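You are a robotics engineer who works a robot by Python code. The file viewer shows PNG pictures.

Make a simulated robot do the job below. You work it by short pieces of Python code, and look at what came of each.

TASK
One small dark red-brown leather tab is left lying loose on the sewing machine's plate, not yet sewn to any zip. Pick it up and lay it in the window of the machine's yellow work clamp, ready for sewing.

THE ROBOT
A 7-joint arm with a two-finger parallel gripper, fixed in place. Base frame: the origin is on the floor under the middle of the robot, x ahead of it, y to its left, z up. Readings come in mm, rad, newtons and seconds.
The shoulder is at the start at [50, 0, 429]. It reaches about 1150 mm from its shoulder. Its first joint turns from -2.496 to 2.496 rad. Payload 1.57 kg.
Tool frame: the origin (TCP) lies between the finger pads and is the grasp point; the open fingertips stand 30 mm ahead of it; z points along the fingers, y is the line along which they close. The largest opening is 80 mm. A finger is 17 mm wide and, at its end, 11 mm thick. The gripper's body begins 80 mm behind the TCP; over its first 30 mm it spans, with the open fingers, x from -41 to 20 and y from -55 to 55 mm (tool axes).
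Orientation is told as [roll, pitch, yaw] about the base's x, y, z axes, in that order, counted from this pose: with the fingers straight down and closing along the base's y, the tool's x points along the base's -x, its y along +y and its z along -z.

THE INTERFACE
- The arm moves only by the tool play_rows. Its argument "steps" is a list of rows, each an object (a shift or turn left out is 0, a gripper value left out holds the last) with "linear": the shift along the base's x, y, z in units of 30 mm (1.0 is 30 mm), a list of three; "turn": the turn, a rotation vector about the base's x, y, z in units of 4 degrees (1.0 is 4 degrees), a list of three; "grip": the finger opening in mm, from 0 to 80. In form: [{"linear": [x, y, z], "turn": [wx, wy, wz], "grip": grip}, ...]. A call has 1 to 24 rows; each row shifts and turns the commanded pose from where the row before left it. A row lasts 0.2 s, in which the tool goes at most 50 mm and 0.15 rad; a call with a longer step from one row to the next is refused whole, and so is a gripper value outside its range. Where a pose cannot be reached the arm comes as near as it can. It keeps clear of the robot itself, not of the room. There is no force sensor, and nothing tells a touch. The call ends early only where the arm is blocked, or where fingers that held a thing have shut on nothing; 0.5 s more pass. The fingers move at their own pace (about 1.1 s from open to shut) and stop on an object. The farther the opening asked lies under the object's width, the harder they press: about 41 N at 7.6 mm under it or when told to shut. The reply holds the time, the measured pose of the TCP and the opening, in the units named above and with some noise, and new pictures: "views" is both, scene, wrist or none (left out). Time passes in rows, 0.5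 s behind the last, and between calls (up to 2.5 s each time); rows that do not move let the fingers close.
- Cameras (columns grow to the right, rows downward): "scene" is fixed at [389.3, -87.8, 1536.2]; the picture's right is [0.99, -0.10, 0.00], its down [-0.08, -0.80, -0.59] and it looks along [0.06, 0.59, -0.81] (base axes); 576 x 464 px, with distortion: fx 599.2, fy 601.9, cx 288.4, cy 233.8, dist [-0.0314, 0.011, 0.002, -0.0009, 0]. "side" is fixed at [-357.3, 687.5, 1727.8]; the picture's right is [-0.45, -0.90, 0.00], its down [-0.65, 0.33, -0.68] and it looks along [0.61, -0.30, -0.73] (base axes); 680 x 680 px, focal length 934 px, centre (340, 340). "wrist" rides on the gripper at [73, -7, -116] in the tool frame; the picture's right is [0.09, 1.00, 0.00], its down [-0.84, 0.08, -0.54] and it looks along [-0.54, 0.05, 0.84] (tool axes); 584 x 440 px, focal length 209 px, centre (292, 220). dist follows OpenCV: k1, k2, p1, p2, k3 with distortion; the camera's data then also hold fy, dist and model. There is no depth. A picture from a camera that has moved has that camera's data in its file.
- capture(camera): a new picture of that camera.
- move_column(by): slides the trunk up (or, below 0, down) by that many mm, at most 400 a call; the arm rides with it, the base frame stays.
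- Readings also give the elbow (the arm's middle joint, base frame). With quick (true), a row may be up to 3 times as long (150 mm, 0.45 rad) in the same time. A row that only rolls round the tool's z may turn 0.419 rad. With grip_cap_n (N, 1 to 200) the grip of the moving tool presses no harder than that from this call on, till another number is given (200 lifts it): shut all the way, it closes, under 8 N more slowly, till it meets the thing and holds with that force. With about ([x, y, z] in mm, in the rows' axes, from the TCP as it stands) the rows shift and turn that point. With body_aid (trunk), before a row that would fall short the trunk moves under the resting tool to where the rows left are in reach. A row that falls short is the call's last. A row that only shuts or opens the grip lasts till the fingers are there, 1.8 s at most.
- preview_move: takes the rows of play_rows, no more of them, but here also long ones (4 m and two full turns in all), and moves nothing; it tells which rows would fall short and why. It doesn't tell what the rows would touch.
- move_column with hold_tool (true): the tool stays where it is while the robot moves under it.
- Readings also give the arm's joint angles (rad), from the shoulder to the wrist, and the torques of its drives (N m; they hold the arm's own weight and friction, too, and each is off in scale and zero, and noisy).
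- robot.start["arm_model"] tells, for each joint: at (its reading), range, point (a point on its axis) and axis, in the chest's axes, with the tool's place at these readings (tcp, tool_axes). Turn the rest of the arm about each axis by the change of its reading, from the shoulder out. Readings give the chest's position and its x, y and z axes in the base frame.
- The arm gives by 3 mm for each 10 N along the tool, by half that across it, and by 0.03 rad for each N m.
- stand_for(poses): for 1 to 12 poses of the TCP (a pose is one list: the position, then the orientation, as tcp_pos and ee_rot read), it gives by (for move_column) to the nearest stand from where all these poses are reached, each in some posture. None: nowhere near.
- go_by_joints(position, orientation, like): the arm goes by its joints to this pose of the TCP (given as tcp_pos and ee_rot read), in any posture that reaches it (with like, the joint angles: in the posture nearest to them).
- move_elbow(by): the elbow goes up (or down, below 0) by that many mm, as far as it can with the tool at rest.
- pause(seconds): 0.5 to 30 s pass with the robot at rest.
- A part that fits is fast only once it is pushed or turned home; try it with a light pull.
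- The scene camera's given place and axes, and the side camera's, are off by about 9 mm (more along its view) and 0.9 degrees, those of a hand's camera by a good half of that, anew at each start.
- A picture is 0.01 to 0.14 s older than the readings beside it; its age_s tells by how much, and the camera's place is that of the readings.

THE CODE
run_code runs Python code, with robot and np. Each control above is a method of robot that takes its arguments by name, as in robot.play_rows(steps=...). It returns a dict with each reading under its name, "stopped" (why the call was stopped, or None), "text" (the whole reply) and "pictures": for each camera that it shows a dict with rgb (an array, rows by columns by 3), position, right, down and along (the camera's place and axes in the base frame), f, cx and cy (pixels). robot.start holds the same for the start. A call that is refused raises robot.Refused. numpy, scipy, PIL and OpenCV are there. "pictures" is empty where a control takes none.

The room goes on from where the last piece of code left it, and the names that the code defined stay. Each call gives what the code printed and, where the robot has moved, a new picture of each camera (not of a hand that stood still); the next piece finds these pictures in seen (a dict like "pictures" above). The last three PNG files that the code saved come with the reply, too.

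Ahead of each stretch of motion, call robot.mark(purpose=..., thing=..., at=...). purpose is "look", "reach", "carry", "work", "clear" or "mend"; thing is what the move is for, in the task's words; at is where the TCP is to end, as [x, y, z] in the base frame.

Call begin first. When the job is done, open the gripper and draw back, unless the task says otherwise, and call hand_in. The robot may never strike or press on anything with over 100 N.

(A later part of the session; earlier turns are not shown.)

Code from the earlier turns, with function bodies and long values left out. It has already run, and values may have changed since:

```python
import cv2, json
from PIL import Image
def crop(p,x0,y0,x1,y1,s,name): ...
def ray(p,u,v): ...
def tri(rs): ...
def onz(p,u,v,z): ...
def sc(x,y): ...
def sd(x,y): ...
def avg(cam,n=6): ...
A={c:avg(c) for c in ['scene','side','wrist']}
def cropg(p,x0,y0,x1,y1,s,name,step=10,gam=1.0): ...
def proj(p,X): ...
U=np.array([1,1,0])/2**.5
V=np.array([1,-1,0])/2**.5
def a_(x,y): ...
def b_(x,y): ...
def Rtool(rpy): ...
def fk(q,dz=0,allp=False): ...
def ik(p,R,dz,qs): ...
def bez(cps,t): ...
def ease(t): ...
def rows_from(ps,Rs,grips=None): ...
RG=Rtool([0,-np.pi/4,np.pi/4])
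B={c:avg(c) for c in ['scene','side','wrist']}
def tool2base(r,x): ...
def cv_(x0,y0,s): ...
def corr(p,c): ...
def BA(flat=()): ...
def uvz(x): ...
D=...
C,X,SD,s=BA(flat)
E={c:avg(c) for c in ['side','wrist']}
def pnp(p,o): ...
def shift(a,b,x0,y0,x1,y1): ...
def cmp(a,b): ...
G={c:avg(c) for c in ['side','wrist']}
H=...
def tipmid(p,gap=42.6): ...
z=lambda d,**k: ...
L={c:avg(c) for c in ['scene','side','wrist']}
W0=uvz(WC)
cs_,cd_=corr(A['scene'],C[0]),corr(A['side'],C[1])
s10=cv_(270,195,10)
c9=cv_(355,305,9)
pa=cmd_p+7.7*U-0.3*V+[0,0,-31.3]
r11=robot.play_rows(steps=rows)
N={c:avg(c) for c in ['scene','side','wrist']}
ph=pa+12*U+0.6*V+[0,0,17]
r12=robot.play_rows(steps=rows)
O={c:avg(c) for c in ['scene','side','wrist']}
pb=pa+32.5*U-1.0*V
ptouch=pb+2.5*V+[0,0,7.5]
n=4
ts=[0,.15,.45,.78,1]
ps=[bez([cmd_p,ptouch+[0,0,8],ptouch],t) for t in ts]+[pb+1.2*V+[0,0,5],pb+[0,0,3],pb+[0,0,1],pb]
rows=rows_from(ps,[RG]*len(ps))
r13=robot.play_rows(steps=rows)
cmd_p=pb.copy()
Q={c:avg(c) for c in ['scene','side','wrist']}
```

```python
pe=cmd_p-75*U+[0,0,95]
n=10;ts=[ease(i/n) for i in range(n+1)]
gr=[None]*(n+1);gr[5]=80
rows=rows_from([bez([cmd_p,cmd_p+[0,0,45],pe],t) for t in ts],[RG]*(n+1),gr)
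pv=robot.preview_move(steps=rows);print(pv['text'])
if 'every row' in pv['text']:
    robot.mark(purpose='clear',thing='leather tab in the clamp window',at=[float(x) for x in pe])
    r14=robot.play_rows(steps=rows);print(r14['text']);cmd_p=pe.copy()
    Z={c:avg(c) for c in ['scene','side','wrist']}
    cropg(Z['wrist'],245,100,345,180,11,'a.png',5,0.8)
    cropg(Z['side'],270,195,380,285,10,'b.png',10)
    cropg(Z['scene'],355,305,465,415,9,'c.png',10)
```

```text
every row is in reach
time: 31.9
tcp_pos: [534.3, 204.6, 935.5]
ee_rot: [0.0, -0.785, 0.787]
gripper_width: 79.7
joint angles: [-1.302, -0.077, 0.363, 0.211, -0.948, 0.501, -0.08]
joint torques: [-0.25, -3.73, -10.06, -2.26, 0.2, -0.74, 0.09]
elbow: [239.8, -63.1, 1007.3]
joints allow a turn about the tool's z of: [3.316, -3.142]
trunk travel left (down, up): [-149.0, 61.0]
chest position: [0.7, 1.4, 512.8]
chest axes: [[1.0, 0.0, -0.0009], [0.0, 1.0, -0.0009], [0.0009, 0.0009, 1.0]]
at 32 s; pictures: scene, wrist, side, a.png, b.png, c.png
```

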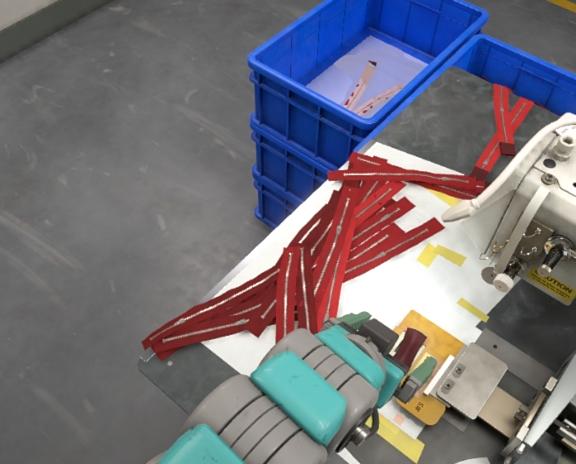

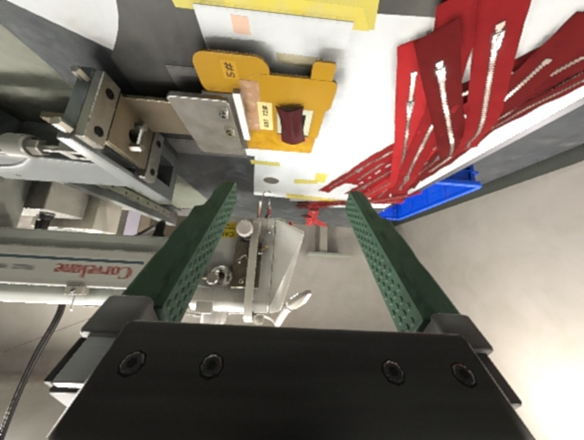

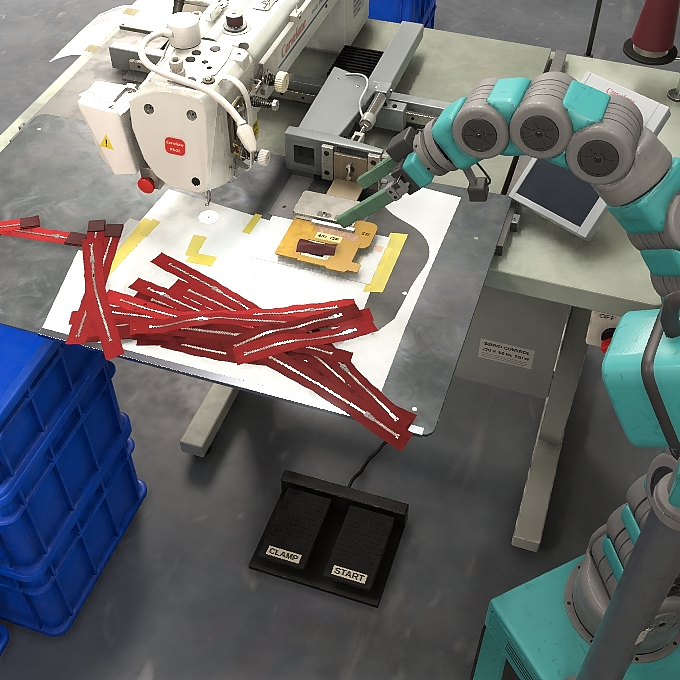

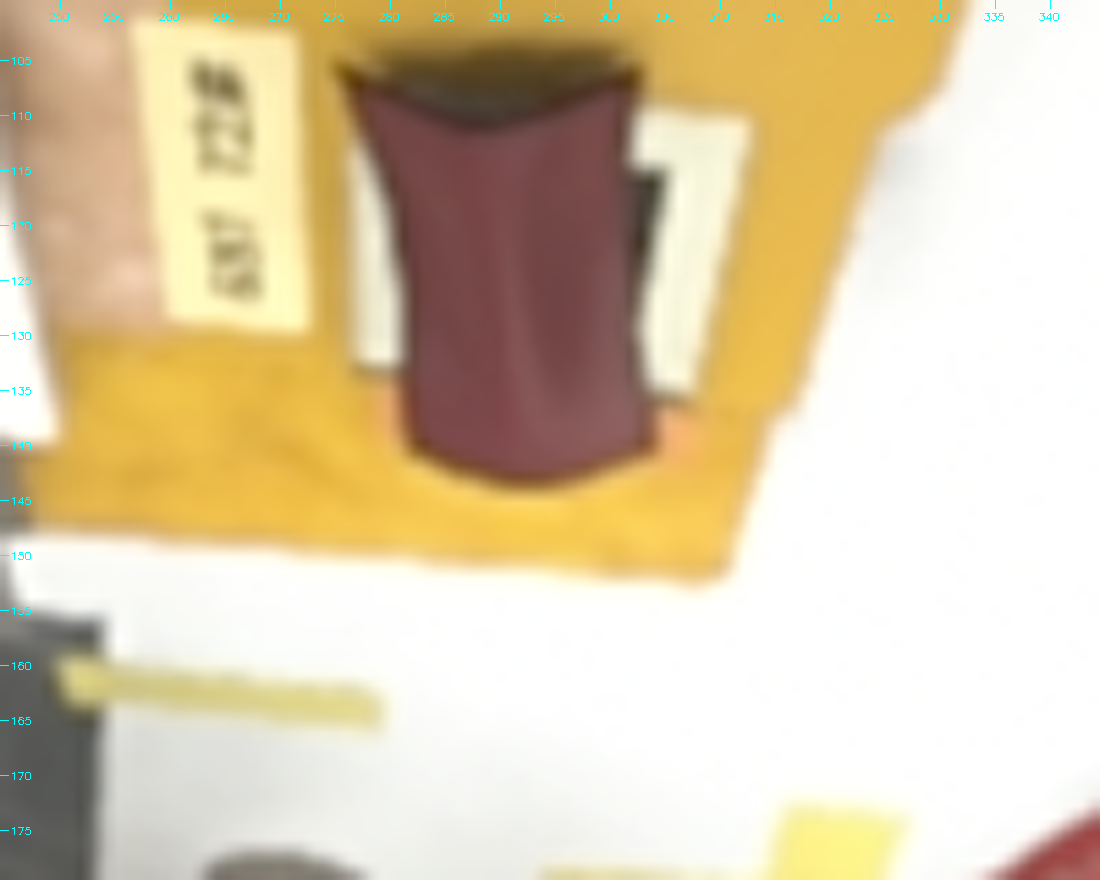

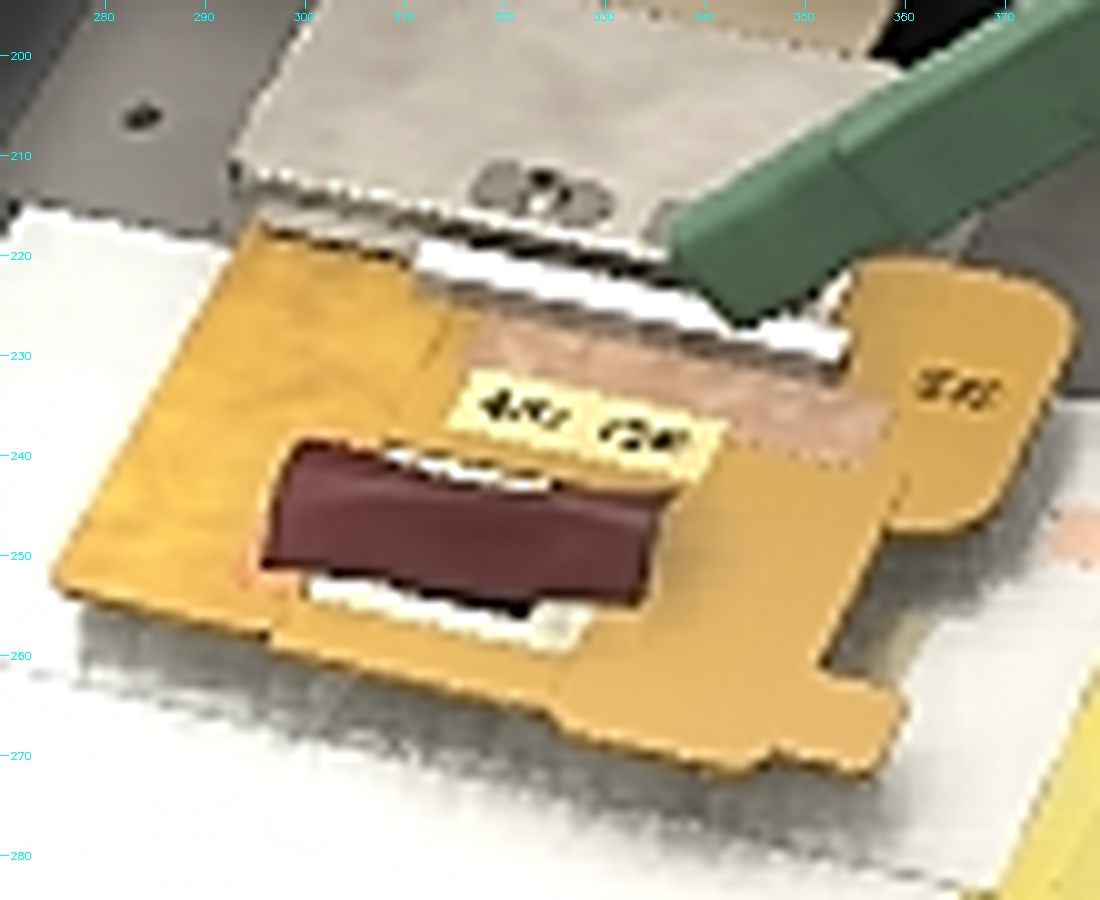

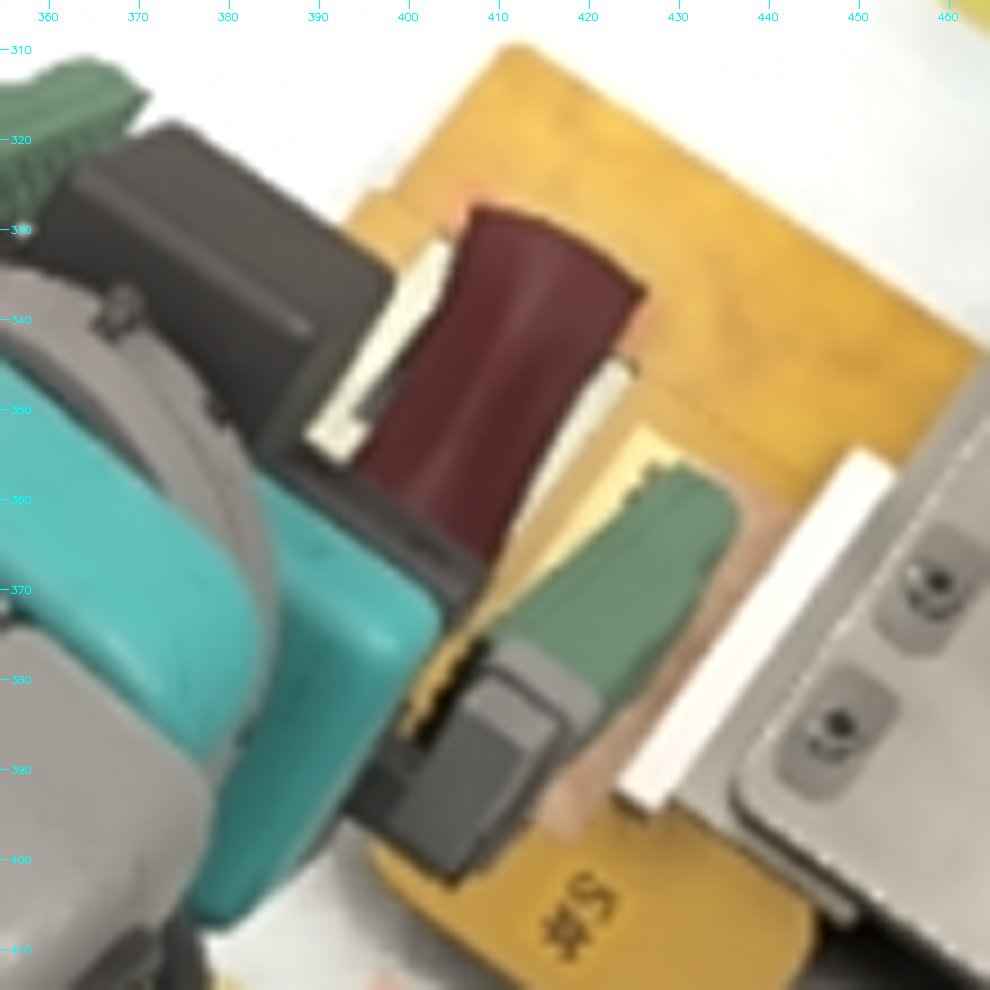

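```python
w11=cv_(245,100,11)
oz={'f4':w11(755,119),'f2':w11(355,366),'f1':w11(698,396),'l1':w11(313,333),'l2':w11(168,321),'l3':w11(129,18),'l4':w11(296,30),'tc':w11(54,655),'ta':w11(384,730),'tb':w11(382,692),'pc':w11(106,620),'y1':w11(913,817),'y3':w11(786,805),'pink':(240.5,24.5)}
pZ,c=pnp(corr(Z['wrist'],C[2]),oz)
cn=np.array([uvz(onz(pZ,*w11(*xy),814.6))-W0 for xy in ((335,65),(643,68),(660,452),(410,455))]);print(cn.round(1),cn.mean(0).round(1))
ax=cn[2:].mean(0)-cn[:2].mean(0);print('yaw',np.degrees(np.arctan2(ax[1],ax[0])))
for nm,rs in {'fartop':[ray(pZ,*w11(527,491)),ray(cs_,*c9(567,228))],'neartop':[ray(pZ,*w11(488,126)),ray(cd_,*s10(658,522))]}.items():
    x,e=tri(rs);print(nm,(uvz(x)-W0).round(1))
a=A['side']['rgb'].astype(float);b=Z['side']['rgb'].astype(float);b*=np.median(a)/np.median(b)
Image.fromarray(np.clip(np.abs(a-b)*3,0,255).astype(np.uint8)).save('a.png')
```

```text
[[-24.1  19.8   2.1]
 [-27.1  -7.    2.1]
 [ 28.1 -15.4   2.1]
 [ 32.8  12.1   2.1]] [2.4 2.4 2.1]
yaw -8.157939389900577
fartop [30.4 -1.5  7. ]
neartop [-25.9   6.    8.3]
at 32 s; pictures: a.png
```

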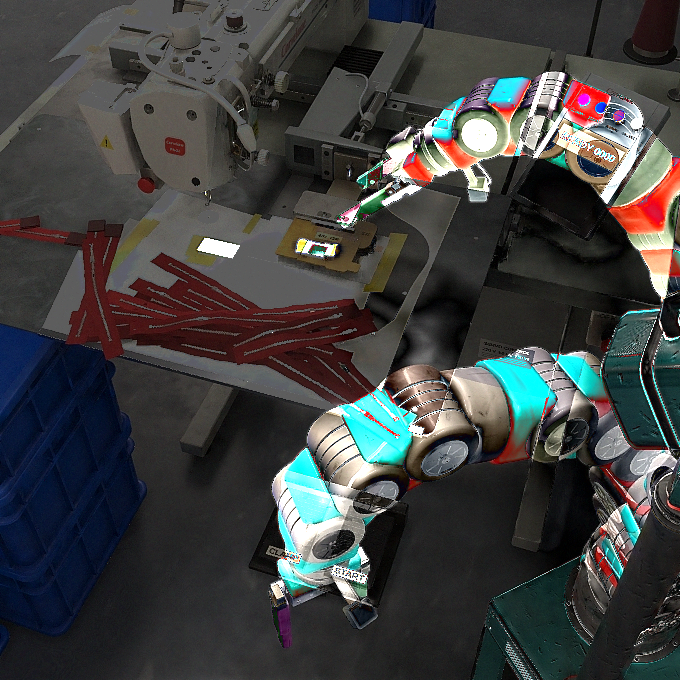

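```python
seq=(A,B,D,E,G,H,L,Z)
im=np.hstack([q['side']['rgb'][180:225,195:220] for q in seq])
Image.fromarray(cv2.resize(im,None,fx=7,fy=7,interpolation=cv2.INTER_CUBIC)).save('a.png')
```

```text
at 32 s; pictures: a.png
```

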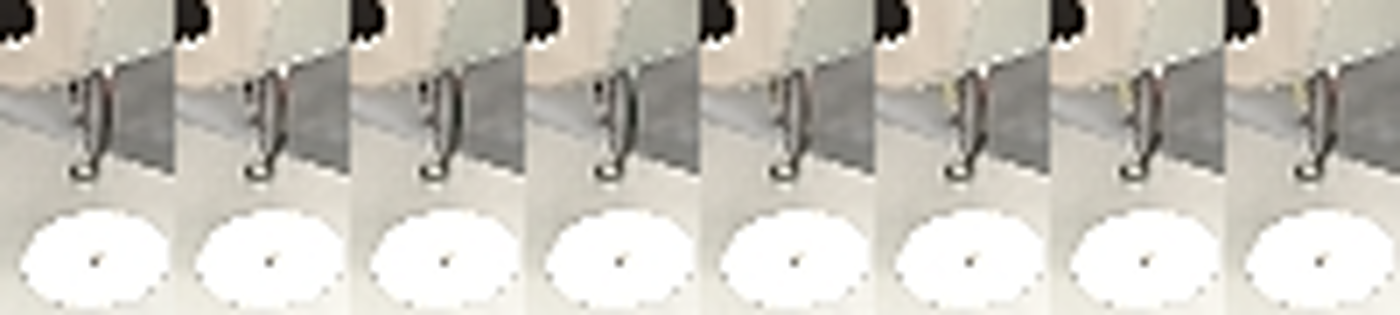

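Request:
hand_in()

```text
Handed in.
```

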